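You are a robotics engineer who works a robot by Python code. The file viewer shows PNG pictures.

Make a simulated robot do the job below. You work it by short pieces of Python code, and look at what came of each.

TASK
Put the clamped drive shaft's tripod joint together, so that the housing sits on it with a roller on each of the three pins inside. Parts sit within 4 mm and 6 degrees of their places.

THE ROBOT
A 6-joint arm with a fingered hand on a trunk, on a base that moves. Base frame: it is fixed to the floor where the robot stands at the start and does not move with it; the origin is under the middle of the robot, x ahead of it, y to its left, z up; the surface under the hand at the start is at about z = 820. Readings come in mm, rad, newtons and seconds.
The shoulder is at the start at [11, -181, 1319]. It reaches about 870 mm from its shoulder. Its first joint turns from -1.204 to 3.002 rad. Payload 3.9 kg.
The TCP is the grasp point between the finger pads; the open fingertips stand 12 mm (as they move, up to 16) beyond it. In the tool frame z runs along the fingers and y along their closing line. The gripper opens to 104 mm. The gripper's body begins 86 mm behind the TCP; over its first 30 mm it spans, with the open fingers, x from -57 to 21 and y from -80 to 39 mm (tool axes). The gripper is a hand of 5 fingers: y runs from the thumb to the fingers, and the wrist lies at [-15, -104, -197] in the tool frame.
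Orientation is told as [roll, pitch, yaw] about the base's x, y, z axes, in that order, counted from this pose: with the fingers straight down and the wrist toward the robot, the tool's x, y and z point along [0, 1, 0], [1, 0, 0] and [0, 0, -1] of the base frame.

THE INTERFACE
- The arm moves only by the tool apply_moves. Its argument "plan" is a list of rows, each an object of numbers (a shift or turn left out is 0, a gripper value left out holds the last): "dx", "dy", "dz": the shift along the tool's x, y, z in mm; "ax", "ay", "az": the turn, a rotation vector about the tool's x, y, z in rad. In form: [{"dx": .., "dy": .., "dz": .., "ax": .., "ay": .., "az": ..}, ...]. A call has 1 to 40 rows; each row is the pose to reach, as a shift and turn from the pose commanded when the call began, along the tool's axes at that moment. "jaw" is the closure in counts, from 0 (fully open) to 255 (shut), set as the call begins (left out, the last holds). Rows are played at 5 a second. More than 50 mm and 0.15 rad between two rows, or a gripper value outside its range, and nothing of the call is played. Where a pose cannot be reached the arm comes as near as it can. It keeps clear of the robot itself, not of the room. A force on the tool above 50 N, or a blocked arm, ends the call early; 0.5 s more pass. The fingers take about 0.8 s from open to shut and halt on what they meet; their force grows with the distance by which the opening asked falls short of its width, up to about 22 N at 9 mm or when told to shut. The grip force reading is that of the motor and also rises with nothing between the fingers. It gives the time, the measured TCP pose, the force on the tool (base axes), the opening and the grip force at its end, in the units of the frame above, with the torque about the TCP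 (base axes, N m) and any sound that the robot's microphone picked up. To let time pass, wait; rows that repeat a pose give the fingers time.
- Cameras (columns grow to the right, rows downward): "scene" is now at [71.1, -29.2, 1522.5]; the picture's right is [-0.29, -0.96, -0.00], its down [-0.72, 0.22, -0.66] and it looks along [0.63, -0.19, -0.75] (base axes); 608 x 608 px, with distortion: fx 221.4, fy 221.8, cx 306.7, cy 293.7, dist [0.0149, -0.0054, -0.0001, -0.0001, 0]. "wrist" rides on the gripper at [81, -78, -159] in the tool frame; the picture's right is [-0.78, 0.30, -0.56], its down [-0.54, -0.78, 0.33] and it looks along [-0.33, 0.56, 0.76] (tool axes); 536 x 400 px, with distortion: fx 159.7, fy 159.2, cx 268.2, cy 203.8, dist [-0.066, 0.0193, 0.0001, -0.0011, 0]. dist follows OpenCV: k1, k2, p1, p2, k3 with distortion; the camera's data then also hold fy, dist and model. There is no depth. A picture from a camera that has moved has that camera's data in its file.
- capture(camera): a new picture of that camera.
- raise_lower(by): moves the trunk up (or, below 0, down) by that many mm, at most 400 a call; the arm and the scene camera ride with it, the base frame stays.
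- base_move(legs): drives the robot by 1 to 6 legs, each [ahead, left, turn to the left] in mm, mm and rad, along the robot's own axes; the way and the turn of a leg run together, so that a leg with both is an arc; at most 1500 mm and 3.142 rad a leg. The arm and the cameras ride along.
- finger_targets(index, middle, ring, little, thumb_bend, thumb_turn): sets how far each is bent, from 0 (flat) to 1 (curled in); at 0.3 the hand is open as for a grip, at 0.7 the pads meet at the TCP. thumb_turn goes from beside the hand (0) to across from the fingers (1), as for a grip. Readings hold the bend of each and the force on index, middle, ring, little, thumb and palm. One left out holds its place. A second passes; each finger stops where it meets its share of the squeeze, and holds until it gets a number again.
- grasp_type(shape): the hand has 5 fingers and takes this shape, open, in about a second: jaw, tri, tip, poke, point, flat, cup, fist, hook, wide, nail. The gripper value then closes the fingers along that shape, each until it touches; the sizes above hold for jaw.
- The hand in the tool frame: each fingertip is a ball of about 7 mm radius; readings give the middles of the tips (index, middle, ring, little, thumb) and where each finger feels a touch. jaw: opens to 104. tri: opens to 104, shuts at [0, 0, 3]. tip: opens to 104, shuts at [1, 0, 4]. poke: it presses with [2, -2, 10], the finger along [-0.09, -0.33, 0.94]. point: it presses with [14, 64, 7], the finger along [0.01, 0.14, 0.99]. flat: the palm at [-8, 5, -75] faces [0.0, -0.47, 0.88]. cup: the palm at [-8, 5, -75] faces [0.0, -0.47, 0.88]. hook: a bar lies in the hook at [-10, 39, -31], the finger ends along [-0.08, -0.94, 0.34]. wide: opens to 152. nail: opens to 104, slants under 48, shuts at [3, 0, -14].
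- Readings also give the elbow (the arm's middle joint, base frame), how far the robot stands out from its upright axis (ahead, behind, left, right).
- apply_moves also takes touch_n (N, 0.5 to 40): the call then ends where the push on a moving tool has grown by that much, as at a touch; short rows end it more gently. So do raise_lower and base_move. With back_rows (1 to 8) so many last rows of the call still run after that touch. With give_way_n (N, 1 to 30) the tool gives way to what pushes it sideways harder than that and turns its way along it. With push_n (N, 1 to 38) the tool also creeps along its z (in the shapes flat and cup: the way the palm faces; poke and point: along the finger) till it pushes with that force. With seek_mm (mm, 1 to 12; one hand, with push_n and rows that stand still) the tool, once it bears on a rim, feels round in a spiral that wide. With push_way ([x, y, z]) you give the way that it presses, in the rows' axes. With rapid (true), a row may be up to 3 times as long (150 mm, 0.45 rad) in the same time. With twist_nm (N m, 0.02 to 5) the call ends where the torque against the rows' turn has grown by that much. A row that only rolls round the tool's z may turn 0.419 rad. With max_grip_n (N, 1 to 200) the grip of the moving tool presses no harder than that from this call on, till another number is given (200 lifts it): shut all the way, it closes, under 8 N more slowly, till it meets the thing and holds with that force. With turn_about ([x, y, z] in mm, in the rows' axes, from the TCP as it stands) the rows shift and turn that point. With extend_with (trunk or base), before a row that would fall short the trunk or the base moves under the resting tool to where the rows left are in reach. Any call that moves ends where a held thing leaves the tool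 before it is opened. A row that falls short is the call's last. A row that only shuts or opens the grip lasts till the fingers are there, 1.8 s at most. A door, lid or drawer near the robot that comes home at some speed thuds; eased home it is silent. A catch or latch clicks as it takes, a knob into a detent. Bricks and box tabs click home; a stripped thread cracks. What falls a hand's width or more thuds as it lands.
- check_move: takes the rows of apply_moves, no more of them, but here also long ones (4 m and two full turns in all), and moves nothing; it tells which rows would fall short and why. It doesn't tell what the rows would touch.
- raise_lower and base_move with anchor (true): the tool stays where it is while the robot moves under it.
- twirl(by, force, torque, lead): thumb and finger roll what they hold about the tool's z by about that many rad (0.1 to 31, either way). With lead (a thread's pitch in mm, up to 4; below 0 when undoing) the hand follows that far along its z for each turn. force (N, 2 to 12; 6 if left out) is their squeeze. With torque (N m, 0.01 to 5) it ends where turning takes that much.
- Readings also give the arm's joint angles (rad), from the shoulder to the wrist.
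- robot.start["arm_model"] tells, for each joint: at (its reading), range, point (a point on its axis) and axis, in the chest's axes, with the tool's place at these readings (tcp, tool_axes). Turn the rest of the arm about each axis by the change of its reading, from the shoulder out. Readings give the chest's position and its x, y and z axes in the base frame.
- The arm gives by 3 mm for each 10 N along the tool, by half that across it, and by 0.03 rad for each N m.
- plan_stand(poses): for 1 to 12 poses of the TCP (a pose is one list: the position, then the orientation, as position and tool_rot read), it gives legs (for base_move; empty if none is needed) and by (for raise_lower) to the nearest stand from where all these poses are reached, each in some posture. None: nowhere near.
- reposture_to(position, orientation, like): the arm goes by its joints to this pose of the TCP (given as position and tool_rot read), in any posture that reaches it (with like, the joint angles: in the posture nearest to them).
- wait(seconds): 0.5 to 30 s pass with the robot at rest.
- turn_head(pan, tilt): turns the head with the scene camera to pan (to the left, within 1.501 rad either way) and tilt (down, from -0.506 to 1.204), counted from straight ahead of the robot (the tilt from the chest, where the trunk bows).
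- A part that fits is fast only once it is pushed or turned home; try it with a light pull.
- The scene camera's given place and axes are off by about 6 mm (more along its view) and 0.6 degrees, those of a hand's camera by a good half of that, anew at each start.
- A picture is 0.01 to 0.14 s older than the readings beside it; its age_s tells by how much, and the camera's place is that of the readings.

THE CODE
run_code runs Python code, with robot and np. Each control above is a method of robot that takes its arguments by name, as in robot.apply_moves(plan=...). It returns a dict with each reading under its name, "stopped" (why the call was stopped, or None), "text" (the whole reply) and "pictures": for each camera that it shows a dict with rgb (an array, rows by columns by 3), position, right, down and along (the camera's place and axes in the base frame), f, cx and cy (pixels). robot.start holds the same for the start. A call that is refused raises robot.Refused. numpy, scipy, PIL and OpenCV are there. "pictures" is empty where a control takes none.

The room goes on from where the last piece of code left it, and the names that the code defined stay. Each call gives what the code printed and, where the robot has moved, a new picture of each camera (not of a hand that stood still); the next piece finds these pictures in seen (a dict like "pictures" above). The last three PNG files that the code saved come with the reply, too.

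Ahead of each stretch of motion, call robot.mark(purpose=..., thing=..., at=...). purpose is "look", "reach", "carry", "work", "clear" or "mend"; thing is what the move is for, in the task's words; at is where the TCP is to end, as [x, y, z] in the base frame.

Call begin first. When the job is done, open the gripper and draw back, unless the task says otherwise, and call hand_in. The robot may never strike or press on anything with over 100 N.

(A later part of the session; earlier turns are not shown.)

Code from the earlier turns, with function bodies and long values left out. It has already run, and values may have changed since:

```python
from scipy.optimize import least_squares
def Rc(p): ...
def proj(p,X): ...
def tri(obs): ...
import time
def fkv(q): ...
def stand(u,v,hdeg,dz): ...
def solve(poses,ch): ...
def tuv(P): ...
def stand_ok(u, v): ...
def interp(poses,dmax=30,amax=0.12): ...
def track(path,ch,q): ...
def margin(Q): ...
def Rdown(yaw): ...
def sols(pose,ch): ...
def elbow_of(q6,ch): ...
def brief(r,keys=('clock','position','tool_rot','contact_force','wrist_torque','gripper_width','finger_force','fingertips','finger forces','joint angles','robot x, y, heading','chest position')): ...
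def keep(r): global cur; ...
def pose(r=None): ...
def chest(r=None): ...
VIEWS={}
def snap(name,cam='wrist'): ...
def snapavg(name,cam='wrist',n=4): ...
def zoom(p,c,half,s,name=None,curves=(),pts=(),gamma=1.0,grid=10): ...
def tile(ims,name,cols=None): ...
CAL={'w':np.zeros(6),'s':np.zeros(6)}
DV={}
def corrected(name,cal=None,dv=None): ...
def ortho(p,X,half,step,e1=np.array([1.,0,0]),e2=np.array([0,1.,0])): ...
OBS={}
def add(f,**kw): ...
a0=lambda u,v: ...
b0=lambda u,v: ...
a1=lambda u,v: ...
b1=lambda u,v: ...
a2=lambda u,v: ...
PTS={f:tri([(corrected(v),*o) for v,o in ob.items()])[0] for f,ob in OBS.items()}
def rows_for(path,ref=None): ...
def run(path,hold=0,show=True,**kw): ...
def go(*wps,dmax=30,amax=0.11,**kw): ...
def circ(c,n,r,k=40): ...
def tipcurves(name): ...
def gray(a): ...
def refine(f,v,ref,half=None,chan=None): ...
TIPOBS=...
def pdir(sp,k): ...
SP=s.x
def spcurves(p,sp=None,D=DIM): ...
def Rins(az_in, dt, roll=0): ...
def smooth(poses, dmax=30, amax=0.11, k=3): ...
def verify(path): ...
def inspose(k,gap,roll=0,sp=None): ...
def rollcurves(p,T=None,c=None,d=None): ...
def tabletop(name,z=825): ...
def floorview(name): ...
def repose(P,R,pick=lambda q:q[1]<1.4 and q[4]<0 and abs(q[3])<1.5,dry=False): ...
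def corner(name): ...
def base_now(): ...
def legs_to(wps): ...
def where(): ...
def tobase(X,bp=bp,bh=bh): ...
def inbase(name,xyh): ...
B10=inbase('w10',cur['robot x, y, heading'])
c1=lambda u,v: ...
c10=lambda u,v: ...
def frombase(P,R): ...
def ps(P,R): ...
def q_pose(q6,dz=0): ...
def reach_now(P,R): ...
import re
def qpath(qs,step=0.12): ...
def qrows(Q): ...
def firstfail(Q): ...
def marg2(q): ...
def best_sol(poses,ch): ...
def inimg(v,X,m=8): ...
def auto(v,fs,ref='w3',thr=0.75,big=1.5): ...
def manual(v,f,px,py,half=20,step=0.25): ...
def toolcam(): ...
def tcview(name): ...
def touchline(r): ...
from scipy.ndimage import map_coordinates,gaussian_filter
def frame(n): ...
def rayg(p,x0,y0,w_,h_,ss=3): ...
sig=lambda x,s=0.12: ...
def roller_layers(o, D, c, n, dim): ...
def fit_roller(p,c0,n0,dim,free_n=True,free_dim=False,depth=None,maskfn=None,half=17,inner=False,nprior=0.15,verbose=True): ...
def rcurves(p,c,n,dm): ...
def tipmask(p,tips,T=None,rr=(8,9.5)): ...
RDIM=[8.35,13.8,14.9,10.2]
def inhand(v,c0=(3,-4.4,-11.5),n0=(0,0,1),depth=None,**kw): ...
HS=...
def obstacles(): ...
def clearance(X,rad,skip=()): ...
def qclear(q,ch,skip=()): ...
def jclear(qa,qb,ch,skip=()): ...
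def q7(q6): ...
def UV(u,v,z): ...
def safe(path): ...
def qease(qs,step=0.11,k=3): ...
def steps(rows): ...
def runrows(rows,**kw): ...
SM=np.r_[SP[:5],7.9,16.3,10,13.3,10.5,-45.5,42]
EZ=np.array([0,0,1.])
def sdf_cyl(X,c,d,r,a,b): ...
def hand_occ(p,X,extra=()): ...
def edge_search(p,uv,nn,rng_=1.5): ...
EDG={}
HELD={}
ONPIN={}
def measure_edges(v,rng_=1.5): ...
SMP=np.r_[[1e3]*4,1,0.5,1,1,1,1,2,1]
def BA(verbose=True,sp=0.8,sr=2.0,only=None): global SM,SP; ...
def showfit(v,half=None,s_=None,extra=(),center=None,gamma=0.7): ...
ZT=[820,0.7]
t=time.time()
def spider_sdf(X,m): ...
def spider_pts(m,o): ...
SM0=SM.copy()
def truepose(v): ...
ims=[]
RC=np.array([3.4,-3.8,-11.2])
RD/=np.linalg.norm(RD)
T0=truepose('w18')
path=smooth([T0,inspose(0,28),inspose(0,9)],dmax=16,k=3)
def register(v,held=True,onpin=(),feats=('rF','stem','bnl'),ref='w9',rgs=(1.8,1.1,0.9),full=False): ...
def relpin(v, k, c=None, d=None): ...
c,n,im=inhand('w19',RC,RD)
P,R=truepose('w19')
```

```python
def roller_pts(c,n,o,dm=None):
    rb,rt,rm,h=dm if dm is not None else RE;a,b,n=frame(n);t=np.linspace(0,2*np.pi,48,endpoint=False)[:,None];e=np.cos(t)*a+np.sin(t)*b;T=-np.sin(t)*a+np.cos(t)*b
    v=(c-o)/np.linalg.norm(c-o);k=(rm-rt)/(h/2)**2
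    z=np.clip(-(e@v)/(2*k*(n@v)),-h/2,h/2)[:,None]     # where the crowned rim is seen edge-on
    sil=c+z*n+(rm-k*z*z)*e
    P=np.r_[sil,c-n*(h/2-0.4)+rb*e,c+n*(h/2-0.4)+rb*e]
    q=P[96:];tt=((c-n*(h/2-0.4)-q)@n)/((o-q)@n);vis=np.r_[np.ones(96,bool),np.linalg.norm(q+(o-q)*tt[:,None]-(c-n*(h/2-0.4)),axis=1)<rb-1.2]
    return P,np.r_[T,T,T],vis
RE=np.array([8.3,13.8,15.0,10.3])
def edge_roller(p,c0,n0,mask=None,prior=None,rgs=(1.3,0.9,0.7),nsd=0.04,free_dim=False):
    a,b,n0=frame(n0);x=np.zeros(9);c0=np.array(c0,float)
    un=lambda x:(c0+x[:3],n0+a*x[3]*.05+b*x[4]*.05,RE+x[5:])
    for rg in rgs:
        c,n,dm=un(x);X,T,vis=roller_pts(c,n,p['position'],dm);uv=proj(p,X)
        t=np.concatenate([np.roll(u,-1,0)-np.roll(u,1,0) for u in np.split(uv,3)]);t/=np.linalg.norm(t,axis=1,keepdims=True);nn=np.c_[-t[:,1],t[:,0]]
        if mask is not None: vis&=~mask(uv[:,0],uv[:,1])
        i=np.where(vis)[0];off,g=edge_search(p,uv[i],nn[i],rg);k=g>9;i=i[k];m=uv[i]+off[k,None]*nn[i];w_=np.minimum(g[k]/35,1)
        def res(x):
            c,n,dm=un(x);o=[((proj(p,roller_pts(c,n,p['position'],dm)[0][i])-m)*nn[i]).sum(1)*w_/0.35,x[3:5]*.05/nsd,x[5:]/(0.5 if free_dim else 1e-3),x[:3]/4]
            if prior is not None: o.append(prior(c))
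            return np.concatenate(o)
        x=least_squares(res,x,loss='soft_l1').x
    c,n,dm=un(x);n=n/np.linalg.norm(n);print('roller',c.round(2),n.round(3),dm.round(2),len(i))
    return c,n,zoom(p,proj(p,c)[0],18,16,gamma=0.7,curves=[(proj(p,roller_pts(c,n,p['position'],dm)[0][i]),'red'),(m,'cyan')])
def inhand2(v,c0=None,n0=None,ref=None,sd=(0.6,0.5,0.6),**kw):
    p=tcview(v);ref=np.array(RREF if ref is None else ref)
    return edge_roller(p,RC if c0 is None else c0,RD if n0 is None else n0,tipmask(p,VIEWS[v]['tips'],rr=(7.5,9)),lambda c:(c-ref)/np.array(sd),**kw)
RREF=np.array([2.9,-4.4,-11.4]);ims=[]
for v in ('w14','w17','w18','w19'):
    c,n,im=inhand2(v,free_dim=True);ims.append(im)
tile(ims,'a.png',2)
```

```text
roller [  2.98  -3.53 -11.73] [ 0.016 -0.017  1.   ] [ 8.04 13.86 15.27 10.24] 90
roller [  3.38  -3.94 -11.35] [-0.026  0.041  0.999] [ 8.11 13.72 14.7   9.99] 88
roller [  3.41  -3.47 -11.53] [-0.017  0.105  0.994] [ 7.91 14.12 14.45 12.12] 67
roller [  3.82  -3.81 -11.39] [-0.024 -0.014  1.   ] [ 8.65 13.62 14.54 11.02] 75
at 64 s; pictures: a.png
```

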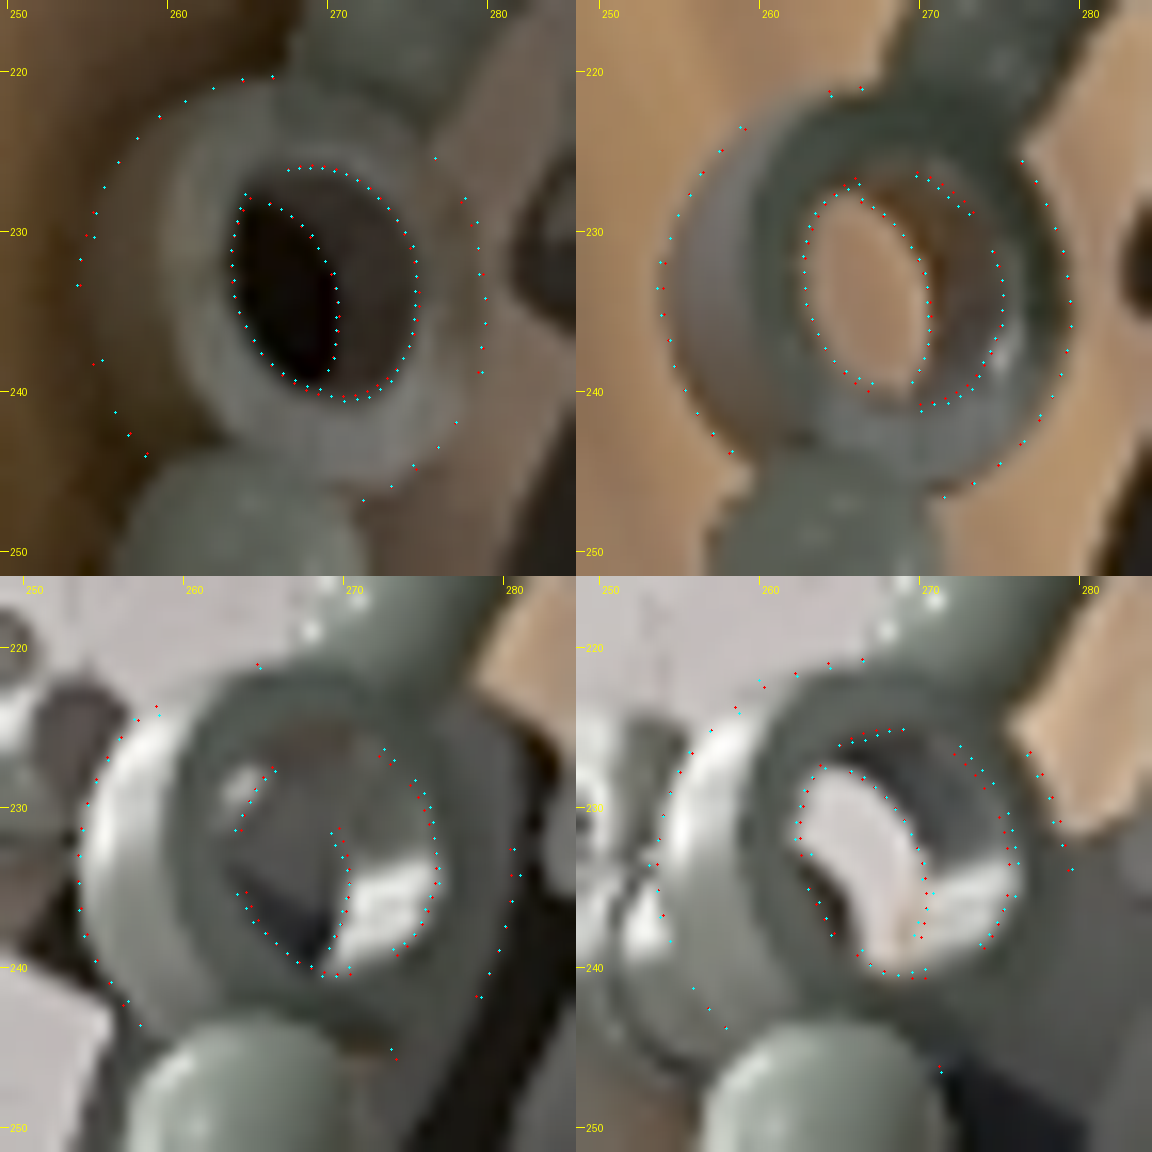

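```python
RE=np.array([8.3,13.8,14.8,10.4]);RC=np.array([3.7,-3.8,-11.4]);RD=np.array([-0.018,0.005,1.]);RD/=np.linalg.norm(RD)
def nudge(d,n=2,rot=(0,0,0),hold=1,**kw):
    rows=[dict(dx=float(d[0]*k/n),dy=float(d[1]*k/n),dz=float(d[2]*k/n),ax=float(rot[0]*k/n),ay=float(rot[1]*k/n),az=float(rot[2]*k/n)) for k in range(1,n+1)]
    r=keep(robot.apply_moves(plan=rows+[rows[-1]]*hold,**kw));print(r['stopped'],r['position'],r['tool_rot'],'F(tool)',(pose()[1].T@np.array(r['contact_force'])).round(1),touchline(r));return r
def look(v,k,onpin=(),held=True,fit=True):
    snapavg(v);register(v,held=held,onpin=onpin)
    c,n,im=inhand2(v) if fit else (RC,RD,None)
    o=relpin(v,k,c,RD);P,R=truepose(v);p=corrected(v)
    ex=[(proj(p,circ(SP[:3]+SP[4]*pdir(SP,k),pdir(SP,k),7.3)),'lime')]
    tile(([im] if im else [])+[showfit(v,half=30,s_=12,center=(258,232),extra=ex)],'a.png');return o+(c,n)
off,gap,a=relpin('w19',0)
r=nudge(off+a*(gap-3),n=2)
off,gap,a,c,n=look('w20',0)
```

```text
pin end in tool [ 1.52 -4.05  2.67] axis [-0.012  0.004  1.   ] | shift needed [-2.01 -0.31 -0.02] gap 9.0 axis err [ 0.006 -0.001  0.   ]
None [553.9, -137.1, 972.5] [1.582, 0.003, -1.892] F(tool) [-1.3 -0.2  0. ] ['gripper_width: 22.4', 'finger_force: 5.4', 'finger forces: [5.2, 0.0, 0.0, 0.1, 5.1, 0.0]', 'fingertips: [[2.8, 14.9, -13.2], [-8.9, -3.0, -56.9], [-24.2, -4.8, -63.6], [-37.1, -6.1, -70.4], [1.7, -23.3, -13.6]]', 'touch: [[3.5, 10.6, -12.2], -, -, -, [1.7, -19.4, -12.9]]']
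w20 rF [-0.25 -0.77] 0.93
w20 stem [ 0.07 -1.89] 0.68
w20 edges 49 dv [ 0.8  0.8 -0.1 -1.5  0.2  0.2]
roller [  3.48  -3.96 -10.94] [-0.031  0.011  0.999] [ 8.3 13.8 14.8 10.4] 78
pin end in tool [ 2.92 -3.2  -3.  ] axis [-0.011  0.006  1.   ] | shift needed [-0.47  0.71 -0.01] gap 2.85 axis err [0.007 0.001 0.   ]
at 65 s; pictures: scene, wrist, a.png
```

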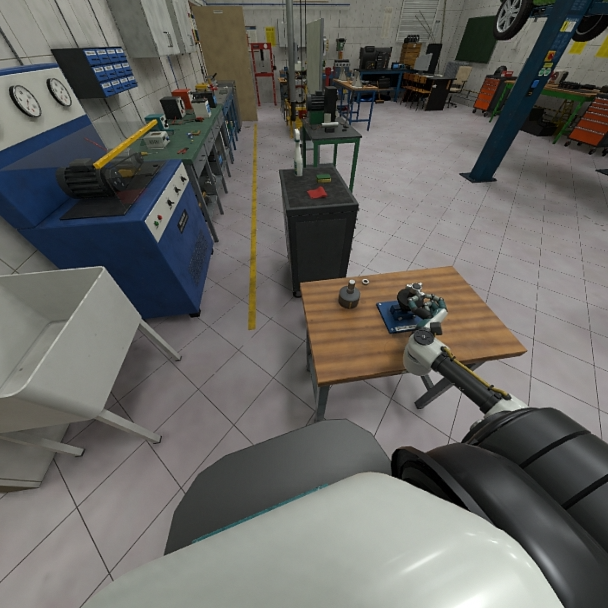

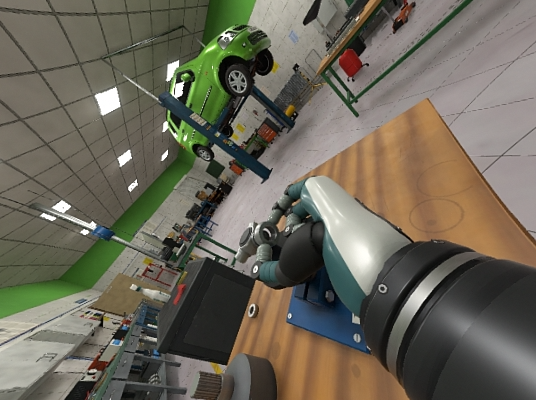

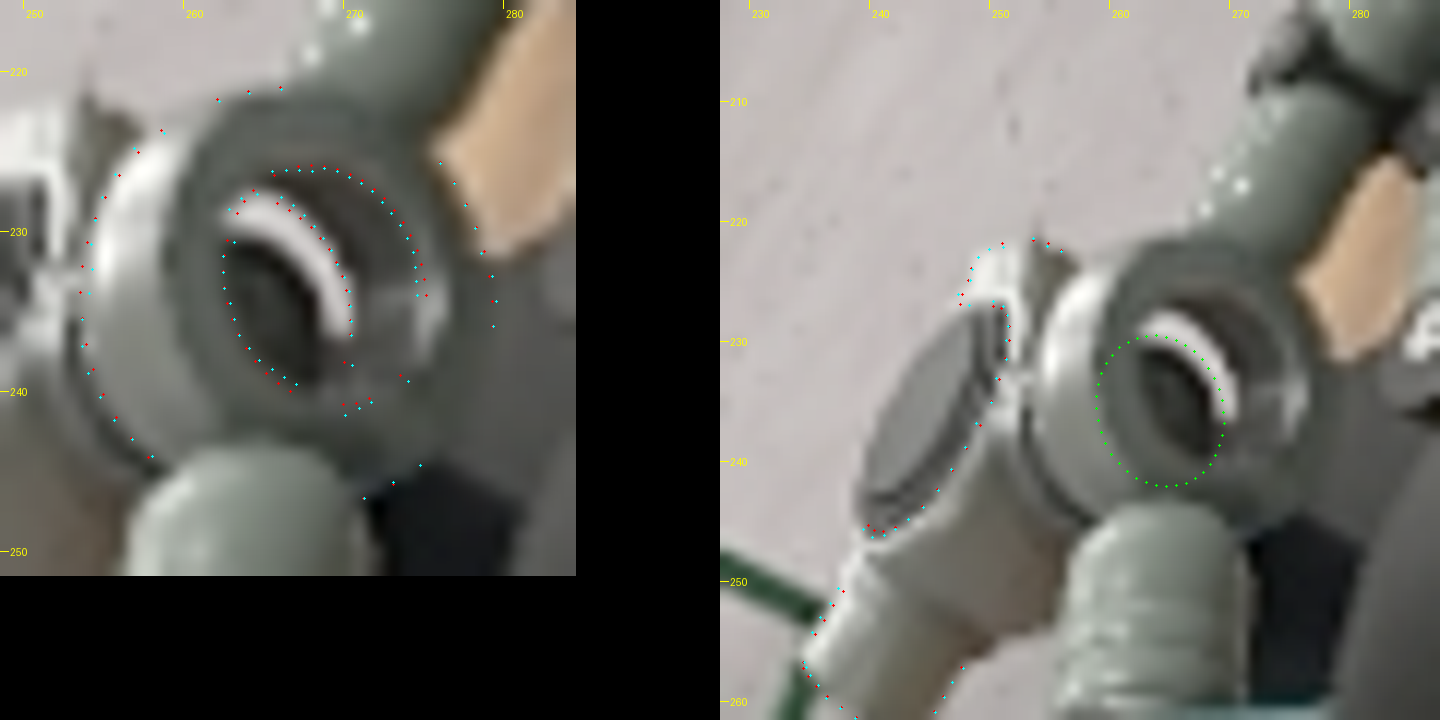

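```python
robot.mark(purpose='work',thing='roller',at=inspose(0,-11.5)[0].round().tolist())
rows=[dict(dx=-0.4+float(a[0]*z),dy=0.3+float(a[1]*z),dz=float(z)) for z in np.arange(1.5,16.6,1.5)]
r=keep(robot.apply_moves(plan=rows,touch_n=2.5));print(r['stopped'],r['position'],'F(tool)',(pose()[1].T@np.array(r['contact_force'])).round(1),touchline(r))
off,gap,a,c,n=look('w21',0,onpin=(0,))
```

```text
stopped in row 5: the force on the tool changed by as much as was asked; the commanded pose now lies on the row's line, as far along as the tool got [556.5, -139.1, 970.9] F(tool) [-0.7 -0.8 -0.7] ['gripper_width: 22.8', 'finger_force: 4.5', 'finger forces: [4.9, 0.1, 0.0, 0.0, 6.5, 0.0]', 'fingertips: [[2.8, 14.9, -13.2], [-8.9, -3.0, -56.9], [-24.2, -4.8, -63.6], [-37.1, -6.1, -70.4], [1.7, -23.3, -13.6]]', 'touch: [[2.8, 9.8, -11.5], -, -, -, [2.7, -19.0, -12.4]]']
w21 rF [ 0.42 -0.74] 0.93
w21 stem [ 0.65 -1.27] 0.73
w21 edges 37 dv [-0.   0.8 -0.2 -1.4 -0.7  0.8]
roller [  3.7   -3.54 -10.88] [ 0.049 -0.006  0.999] [ 8.3 13.8 14.8 10.4] 80
pin end in tool [ 3.69 -3.94 -6.66] axis [-0.012  0.004  1.   ] | shift needed [ 0.05 -0.42  0.  ] gap -0.89 axis err [ 0.006 -0.001  0.   ]
at 66 s; pictures: scene, wrist, a.png
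```

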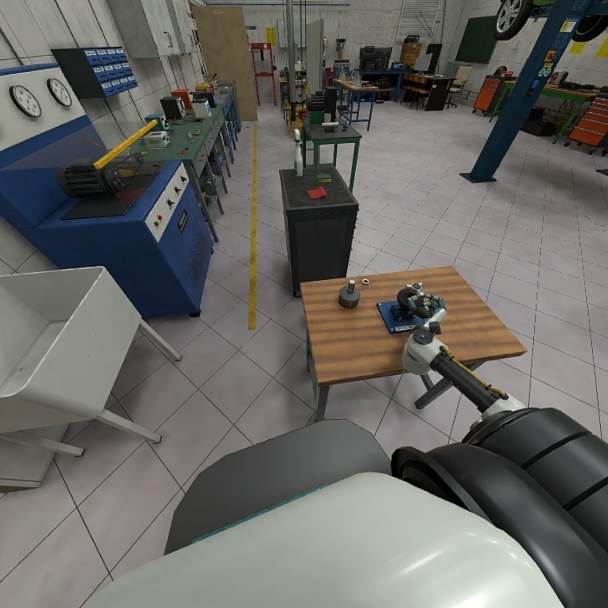

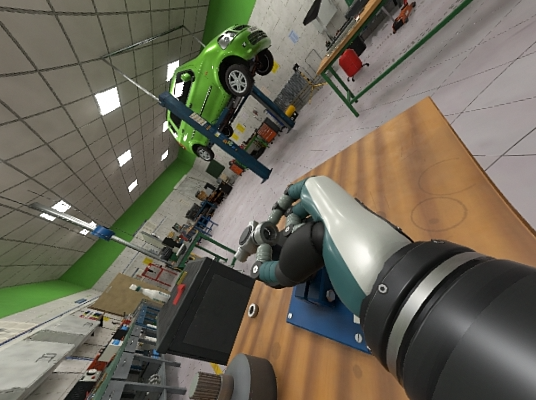

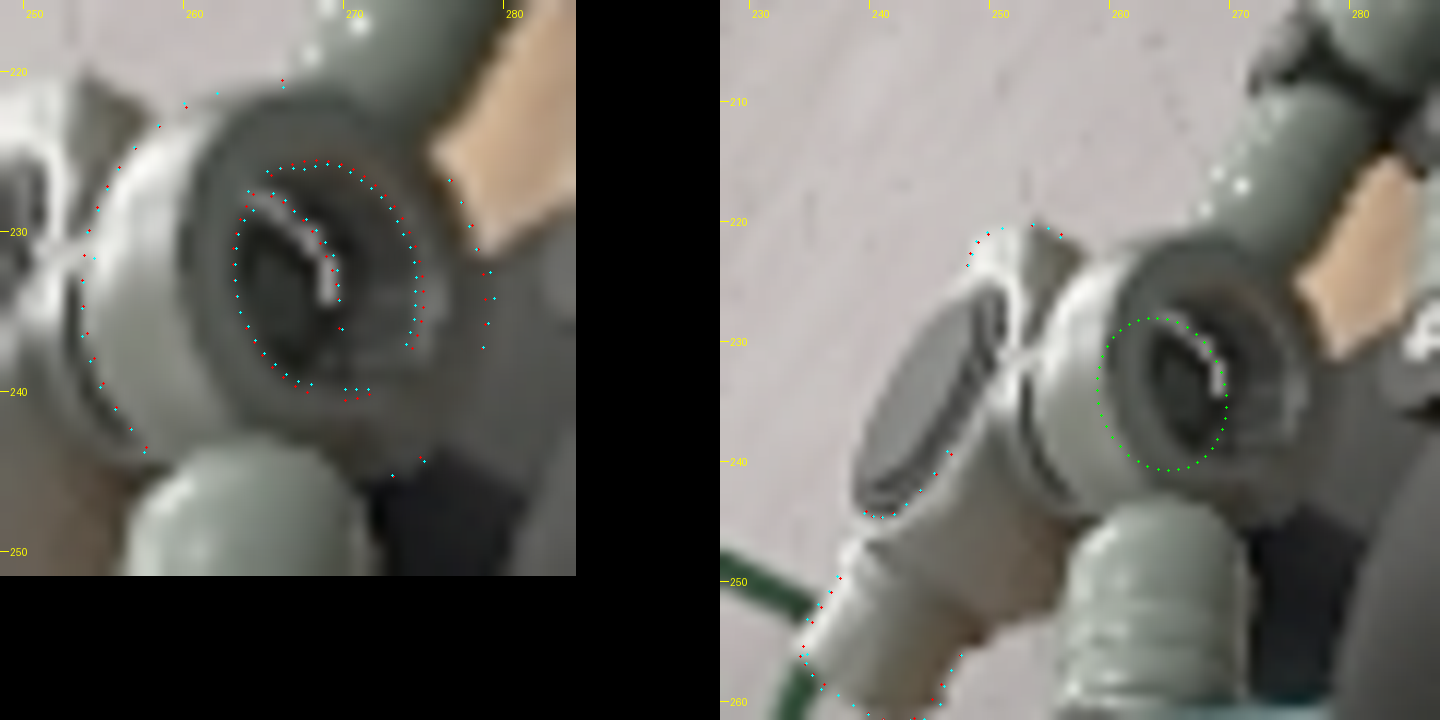

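```python
def meanF(sec=0.5):
    r=keep(robot.wait(seconds=sec));m=re.search(r'mean force: \[([^\]]*)\]',r['text']);F=np.array(eval(m.group(1)));Ft=pose()[1].T@F
    print('mean F(tool)',Ft.round(2),'torque(tool)',(pose()[1].T@np.array(r['wrist_torque'])).round(3),r['finger forces']);return Ft
rows=[dict(dx=0.6,dy=-0.8,dz=-0.3)]*2+[dict(dx=0.6+float(a[0]*z),dy=-0.8+float(a[1]*z),dz=float(z)) for z in np.arange(1.0,12.6,1.25)]
r=keep(robot.apply_moves(plan=rows,touch_n=2.5));print(r['stopped'],r['position'],'F(tool)',(pose()[1].T@np.array(r['contact_force'])).round(1),touchline(r))
off,gap,a,c,n=look('w22',0,onpin=(0,))
```

```text
stopped in row 7: the force on the tool changed by as much as was asked; the commanded pose now lies on the row's line, as far along as the tool got [559.5, -138.8, 971.4] F(tool) [ 0.2 -1.6  0.3] ['gripper_width: 22.4', 'finger_force: 5.4', 'finger forces: [4.6, 0.1, 0.0, 0.0, 5.7, 0.0]', 'fingertips: [[2.8, 14.9, -13.2], [-8.9, -3.0, -56.9], [-24.2, -4.8, -63.6], [-37.1, -6.1, -70.4], [1.7, -23.3, -13.6]]', 'touch: [[3.0, 9.6, -11.9], -, -, -, [2.1, -18.8, -13.2]]']
w22 rF [ 0.23 -0.97] 0.91
w22 stem [ 0.58 -1.82] 0.7
w22 edges 37 dv [-0.1  1.1 -0.2 -1.7 -0.5  0.1]
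roller [  3.68  -4.14 -10.76] [-0.036 -0.03   0.999] [ 8.3 13.8 14.8 10.4] 75
pin end in tool [ 3.44 -2.4  -9.48] axis [-0.011  0.005  1.   ] | shift needed [-0.22  1.73 -0.01] gap -3.81 axis err [ 0.007 -0.     0.   ]
at 68 s; pictures: scene, wrist, a.png
```

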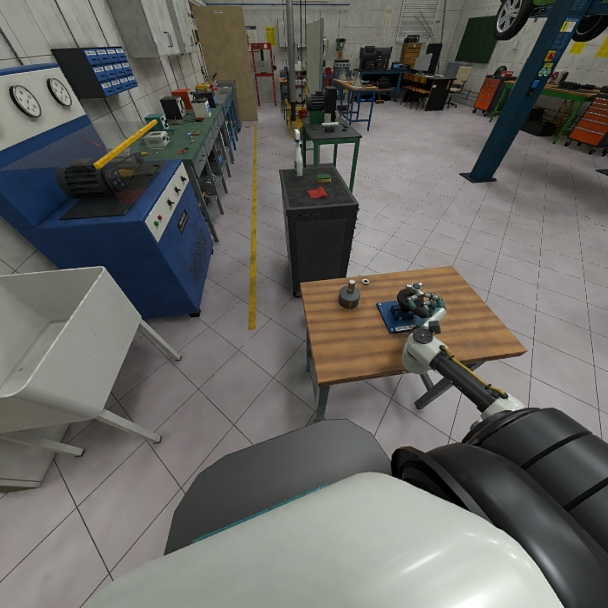

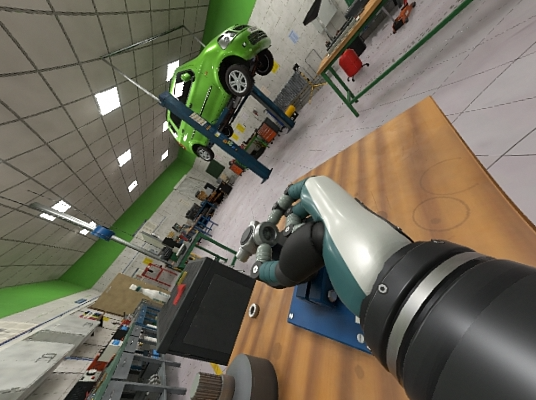

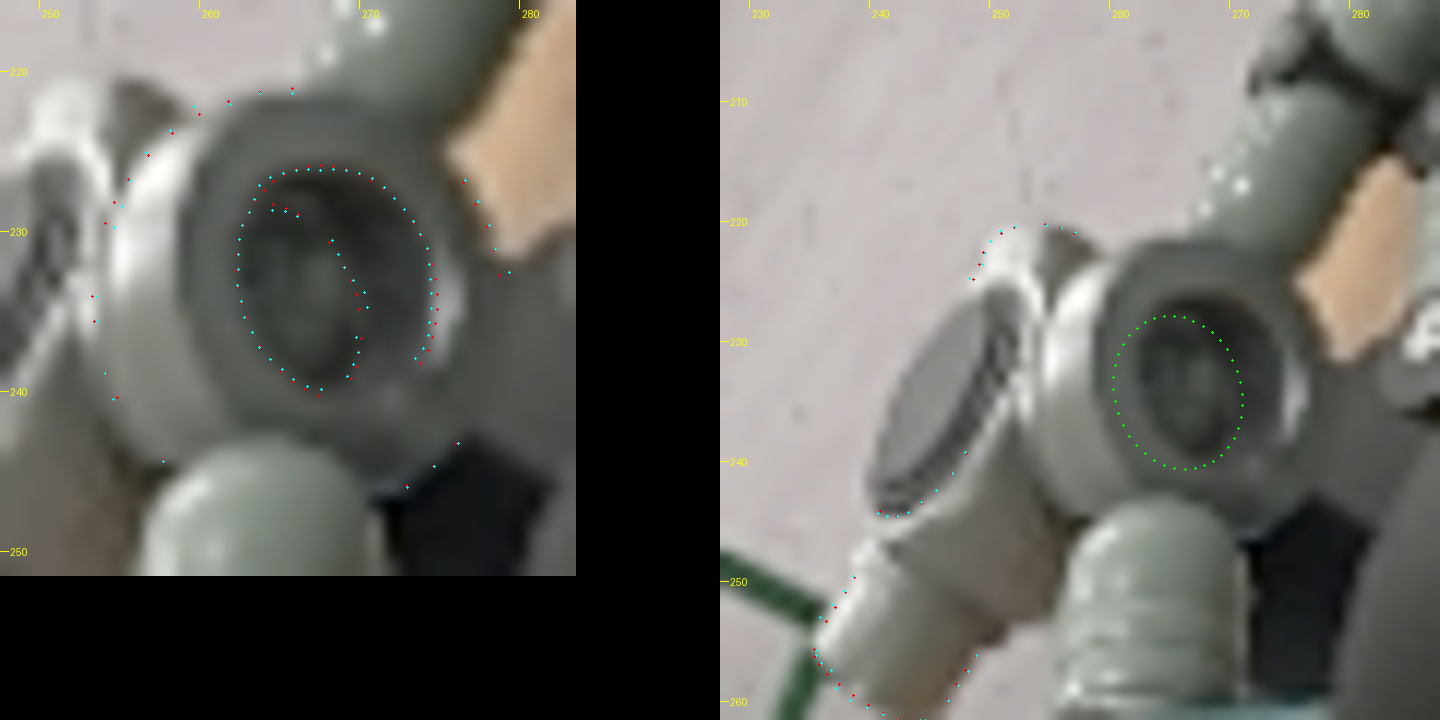

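```python
rows=[dict(dx=0.0+float(a[0]*z),dy=-0.5+float(a[1]*z),dz=float(z)) for z in np.arange(1.25,12.6,1.25)]
r=keep(robot.apply_moves(plan=rows,touch_n=4));print(r['stopped'],r['position'],'F(tool)',(pose()[1].T@np.array(r['contact_force'])).round(1),touchline(r))
off,gap,a,c,n=look('w23',0,onpin=(0,))
```

```text
stopped in row 10: the force on the tool changed by as much as was asked; the commanded pose now lies on the row's line, as far along as the tool got [565.3, -140.5, 972.2] F(tool) [-0.3 -0.7 -3. ] ['gripper_width: 23.1', 'finger_force: 4.7', 'finger forces: [6.1, 0.1, 0.0, 0.0, 6.5, 0.0]', 'fingertips: [[2.9, 15.2, -14.4], [-8.9, -3.0, -56.9], [-24.2, -4.8, -63.6], [-37.1, -6.1, -70.4], [2.0, -24.2, -15.0]]', 'touch: [[3.0, 9.5, -14.1], -, -, -, [1.9, -19.7, -13.5]]']
w23 rF [ 0.69 -1.44] 0.93
w23 stem [ 1.39 -2.51] 0.71
w23 edges 30 dv [-0.7  1.3 -0.6 -2.6 -1.4  0.4]
roller [  3.84  -3.71 -11.7 ] [-0.027  0.002  1.   ] [ 8.3 13.8 14.8 10.4] 61
pin end in tool [  2.14  -1.54 -15.74] axis [-0.012  0.008  1.   ] | shift needed [-1.75  2.2  -0.04] gap -9.1 axis err [0.006 0.003 0.   ]
at 70 s; pictures: scene, wrist, a.png
```

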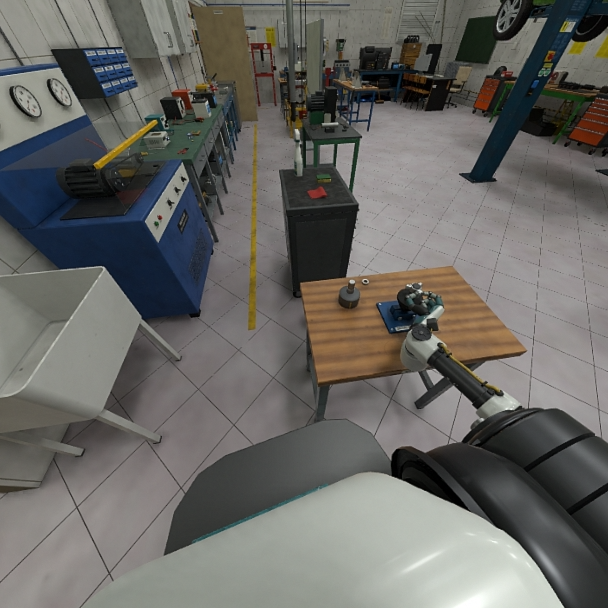

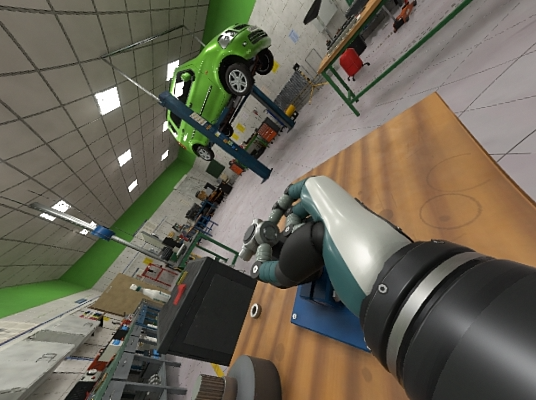

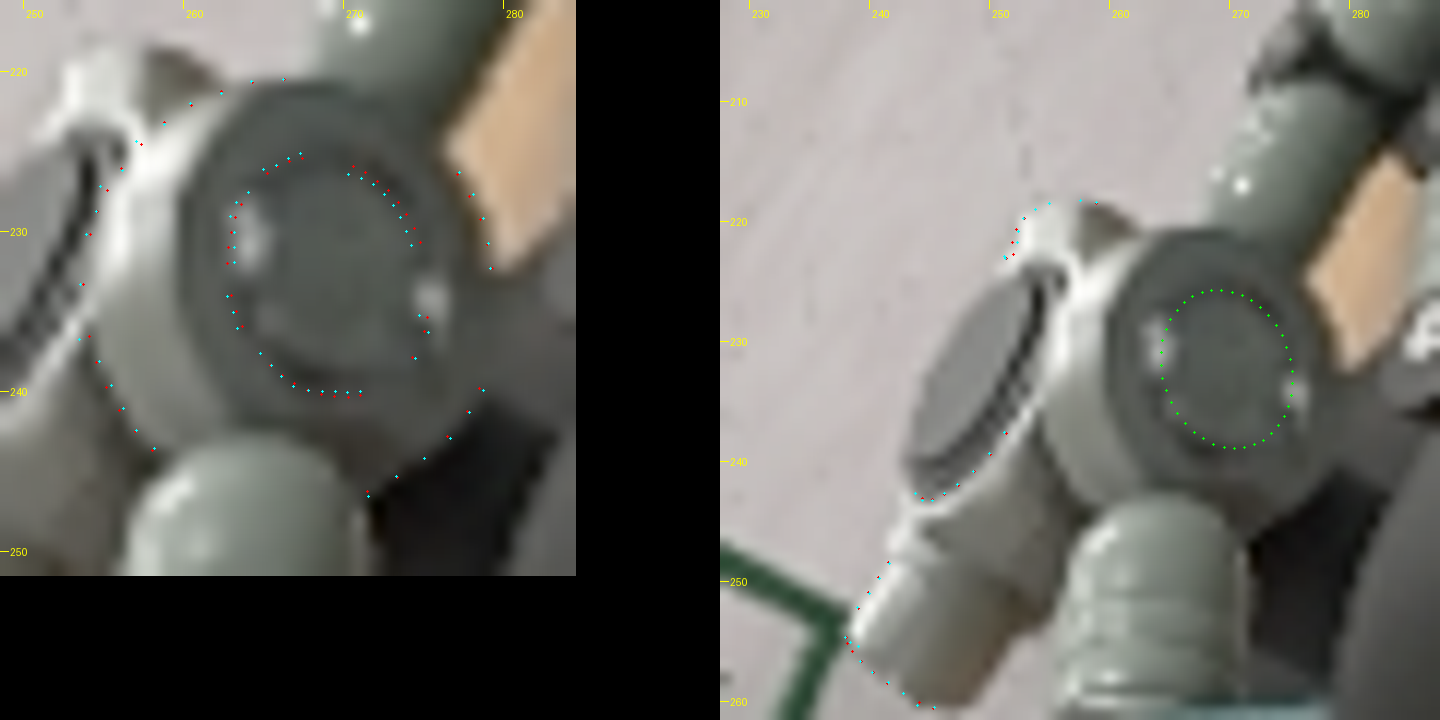

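```python
r=nudge(np.array([0,-0.2,2.0]),n=2,hold=2)
snapavg('w24')
tile([zoom(VIEWS[v],(258,234),26,14,gamma=0.7) for v in ('w23','w24')],'a.png')
```

```text
None [565.5, -140.7, 972.6] [1.582, 0.003, -1.892] F(tool) [-0.5 -1.1 -3.6] ['mean force: [-2.68, 2.14, -1.26]', 'gripper_width: 23.1', 'finger_force: 4.9', 'finger forces: [6.0, 0.0, 0.0, 0.0, 7.3, 0.0]', 'fingertips: [[2.9, 15.2, -14.4], [-8.9, -3.0, -56.9], [-24.2, -4.8, -63.6], [-37.1, -6.1, -70.4], [2.0, -24.2, -15.0]]', 'touch: [[3.8, 10.0, -13.5], -, -, -, [1.4, -18.6, -13.6]]']
at 71 s; pictures: scene, wrist, a.png
```

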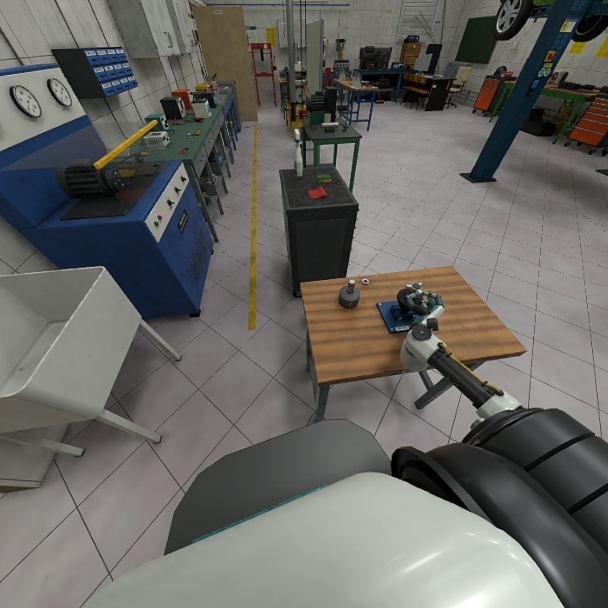

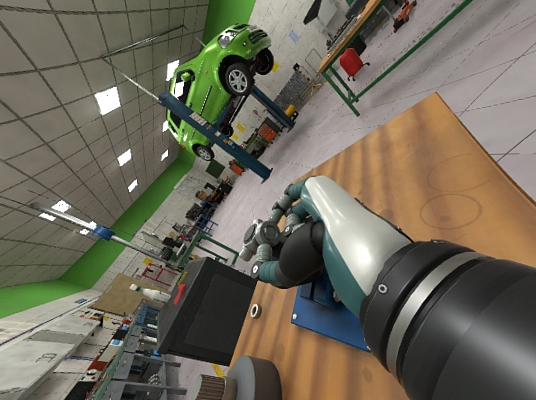

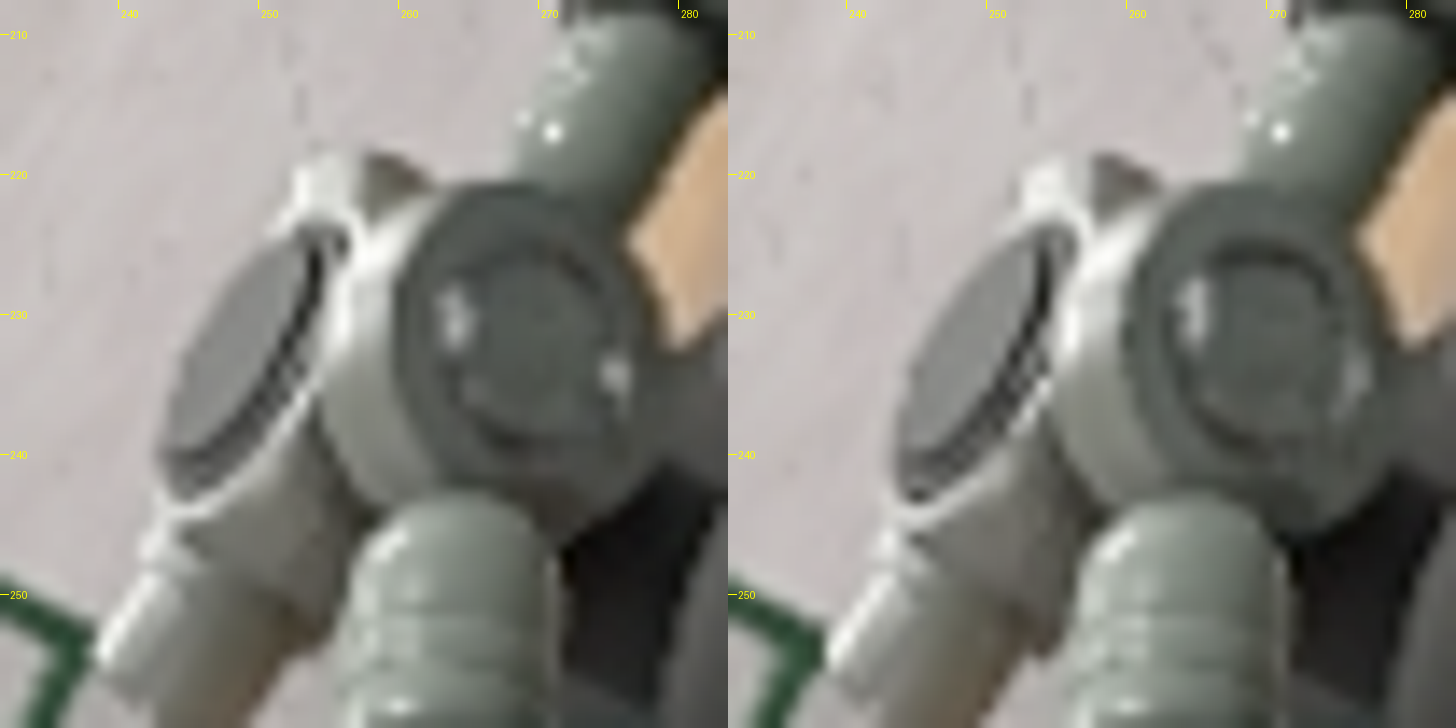

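```python
robot.mark(purpose='clear',thing='roller',at=(pose()[0]+75*pdir(SP,0)).round().tolist())
rows=[dict(dz=0)]*4+[dict(dz=-z,dx=x) for z,x in ((5,0),(16,0),(34,3),(55,10),(70,18),(76,22))]
r=runrows(rows,jaw=140)
snapavg('w25');register('w25',held=False,onpin=(0,));snapavg('s25','scene')
def rolleron(p,k,rad=24.5): return rcurves(p,SP[:3]+rad*pdir(SP,k),pdir(SP,k),RE)
showfit('w25',half=26,s_=20,extra=rolleron(corrected('w25'),0)).save('a.png')
zoom(VIEWS['s25'],proj(corrected('s25'),SP[:3])[0],24,20,'b.png')
```

```text
(np.float64(22.1), np.float64(0.0), 10)
stopped: None | clock: 74.5 | position: [496.0, -117.5, 993.0] | tool_rot: [1.582, 0.003, -1.894] | contact_force: [0.2, -0.5, -1.0] | wrist_torque: [-0.01, 0.01, -0.03] | gripper_width: 48.0 | finger_force: 0.1 | fingertips: [[1.1, 30.5, -13.8], [-9.4, -3.8, -47.1], [-25.7, -7.0, -55.0], [-36.7, -8.6, -61.7], [1.1, -32.0, -14.1]] | finger forces: [0.0, 0.0, 0.0, 0.0, 0.0, 0.1] | joint angles: [-0.632, 0.991, 0.0, 2.04, 2.227, 1.225, 0.368] | robot x, y, heading: [239.6, 455.9, -0.176] | chest position: [207.6, 454.2, 1318.4]
['gripper_width: 48.0', 'finger_force: 0.1', 'finger forces: [0.0, 0.0, 0.0, 0.0, 0.0, 0.1]', 'fingertips: [[1.1, 30.5, -13.8], [-9.4, -3.8, -47.1], [-25.7, -7.0, -55.0], [-36.7, -8.6, -61.7], [1.1, -32.0, -14.1]]']
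w25 rF [ 0.51 -0.91] 0.94
w25 stem [ 0.64 -1.12] 0.73
w25 bnl [ 0.54 -0.88] 0.95
w25 edges 61 dv [-0.4  1.2 -0.  -1.4 -1.8 -0.4]
at 75 s; pictures: scene, wrist, a.png, b.png
```

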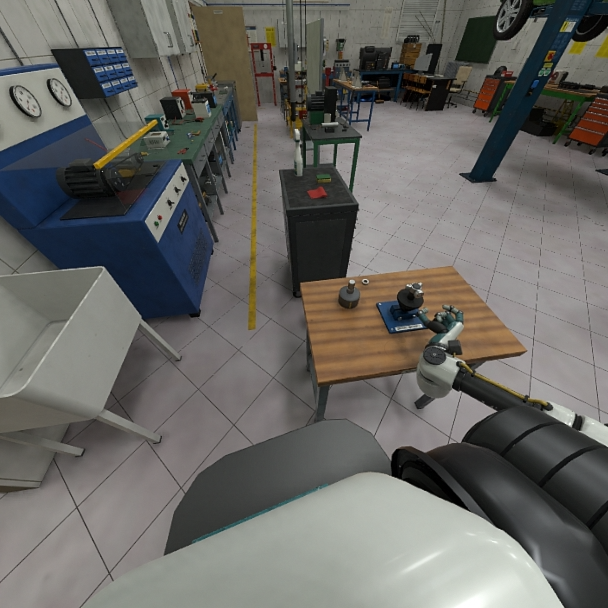

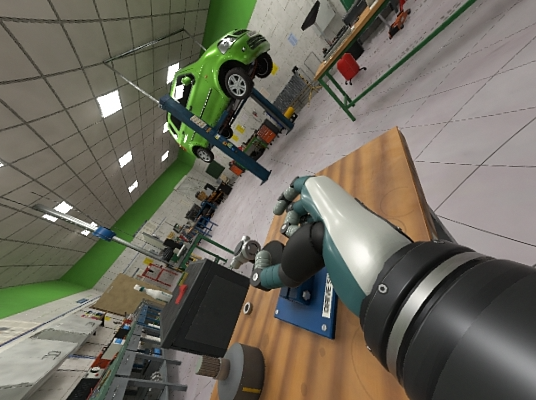

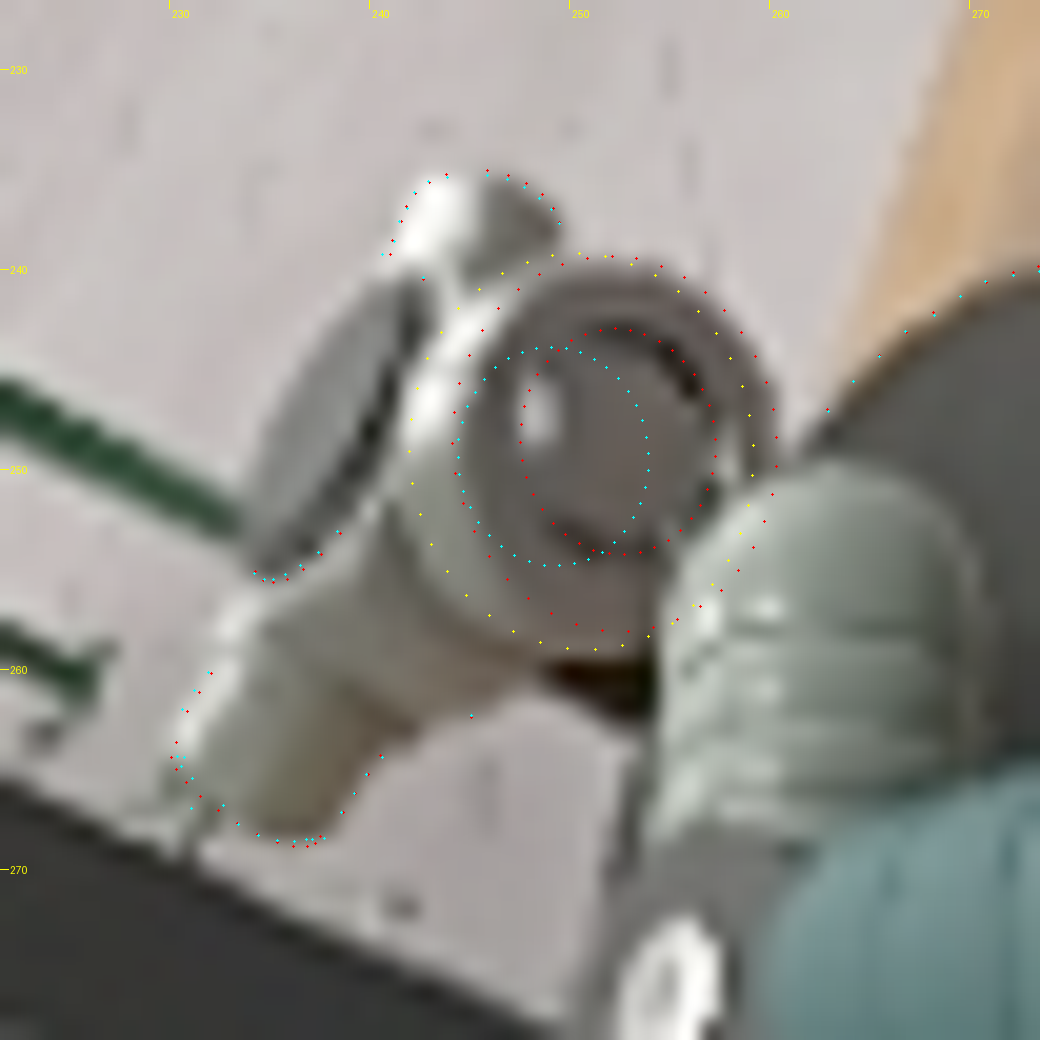

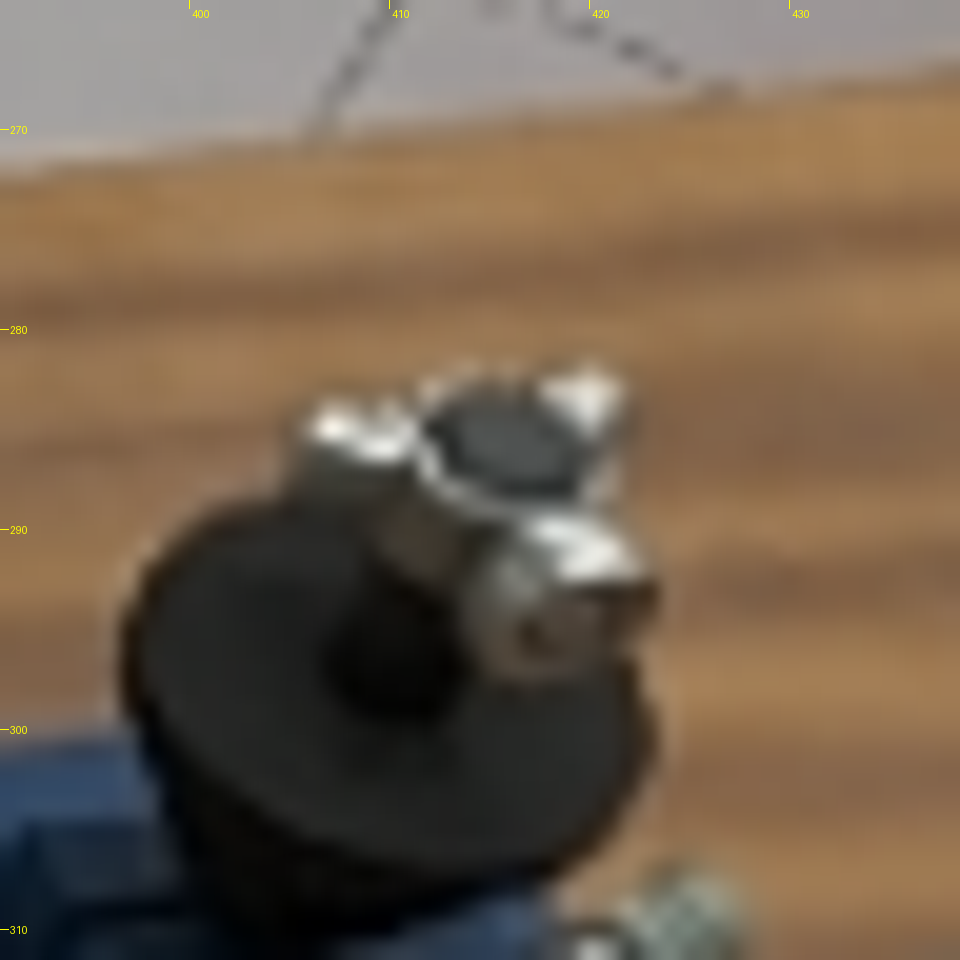

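```python
B11=inbase('w11',[239.6,455.9,-0.176]);B17=inbase('w17',VIEWS['w17']['base'])
tile([zoom(B11,(22,265),(20,14),20,gamma=0.8),zoom(B17,(62,232),(20,14),20,gamma=0.8),zoom(B11,(40,280),(40,28),10,gamma=0.8),zoom(B17,(62,245),(40,28),10,gamma=0.8)],'a.png',2)
for B in (B10,B11): print(tri([(B,20.6,264.1),(B17,61.3,231.3)]))
```

```text
(array([272.296,  34.732, 446.9  ]), [array([ 0.2, -0.2]), array([-0.2,  0.1])])
(array([239.793,  94.652, 267.869]), [array([-0.1,  0.1]), array([ 0.1, -0. ])])
at 75 s; pictures: a.png
```

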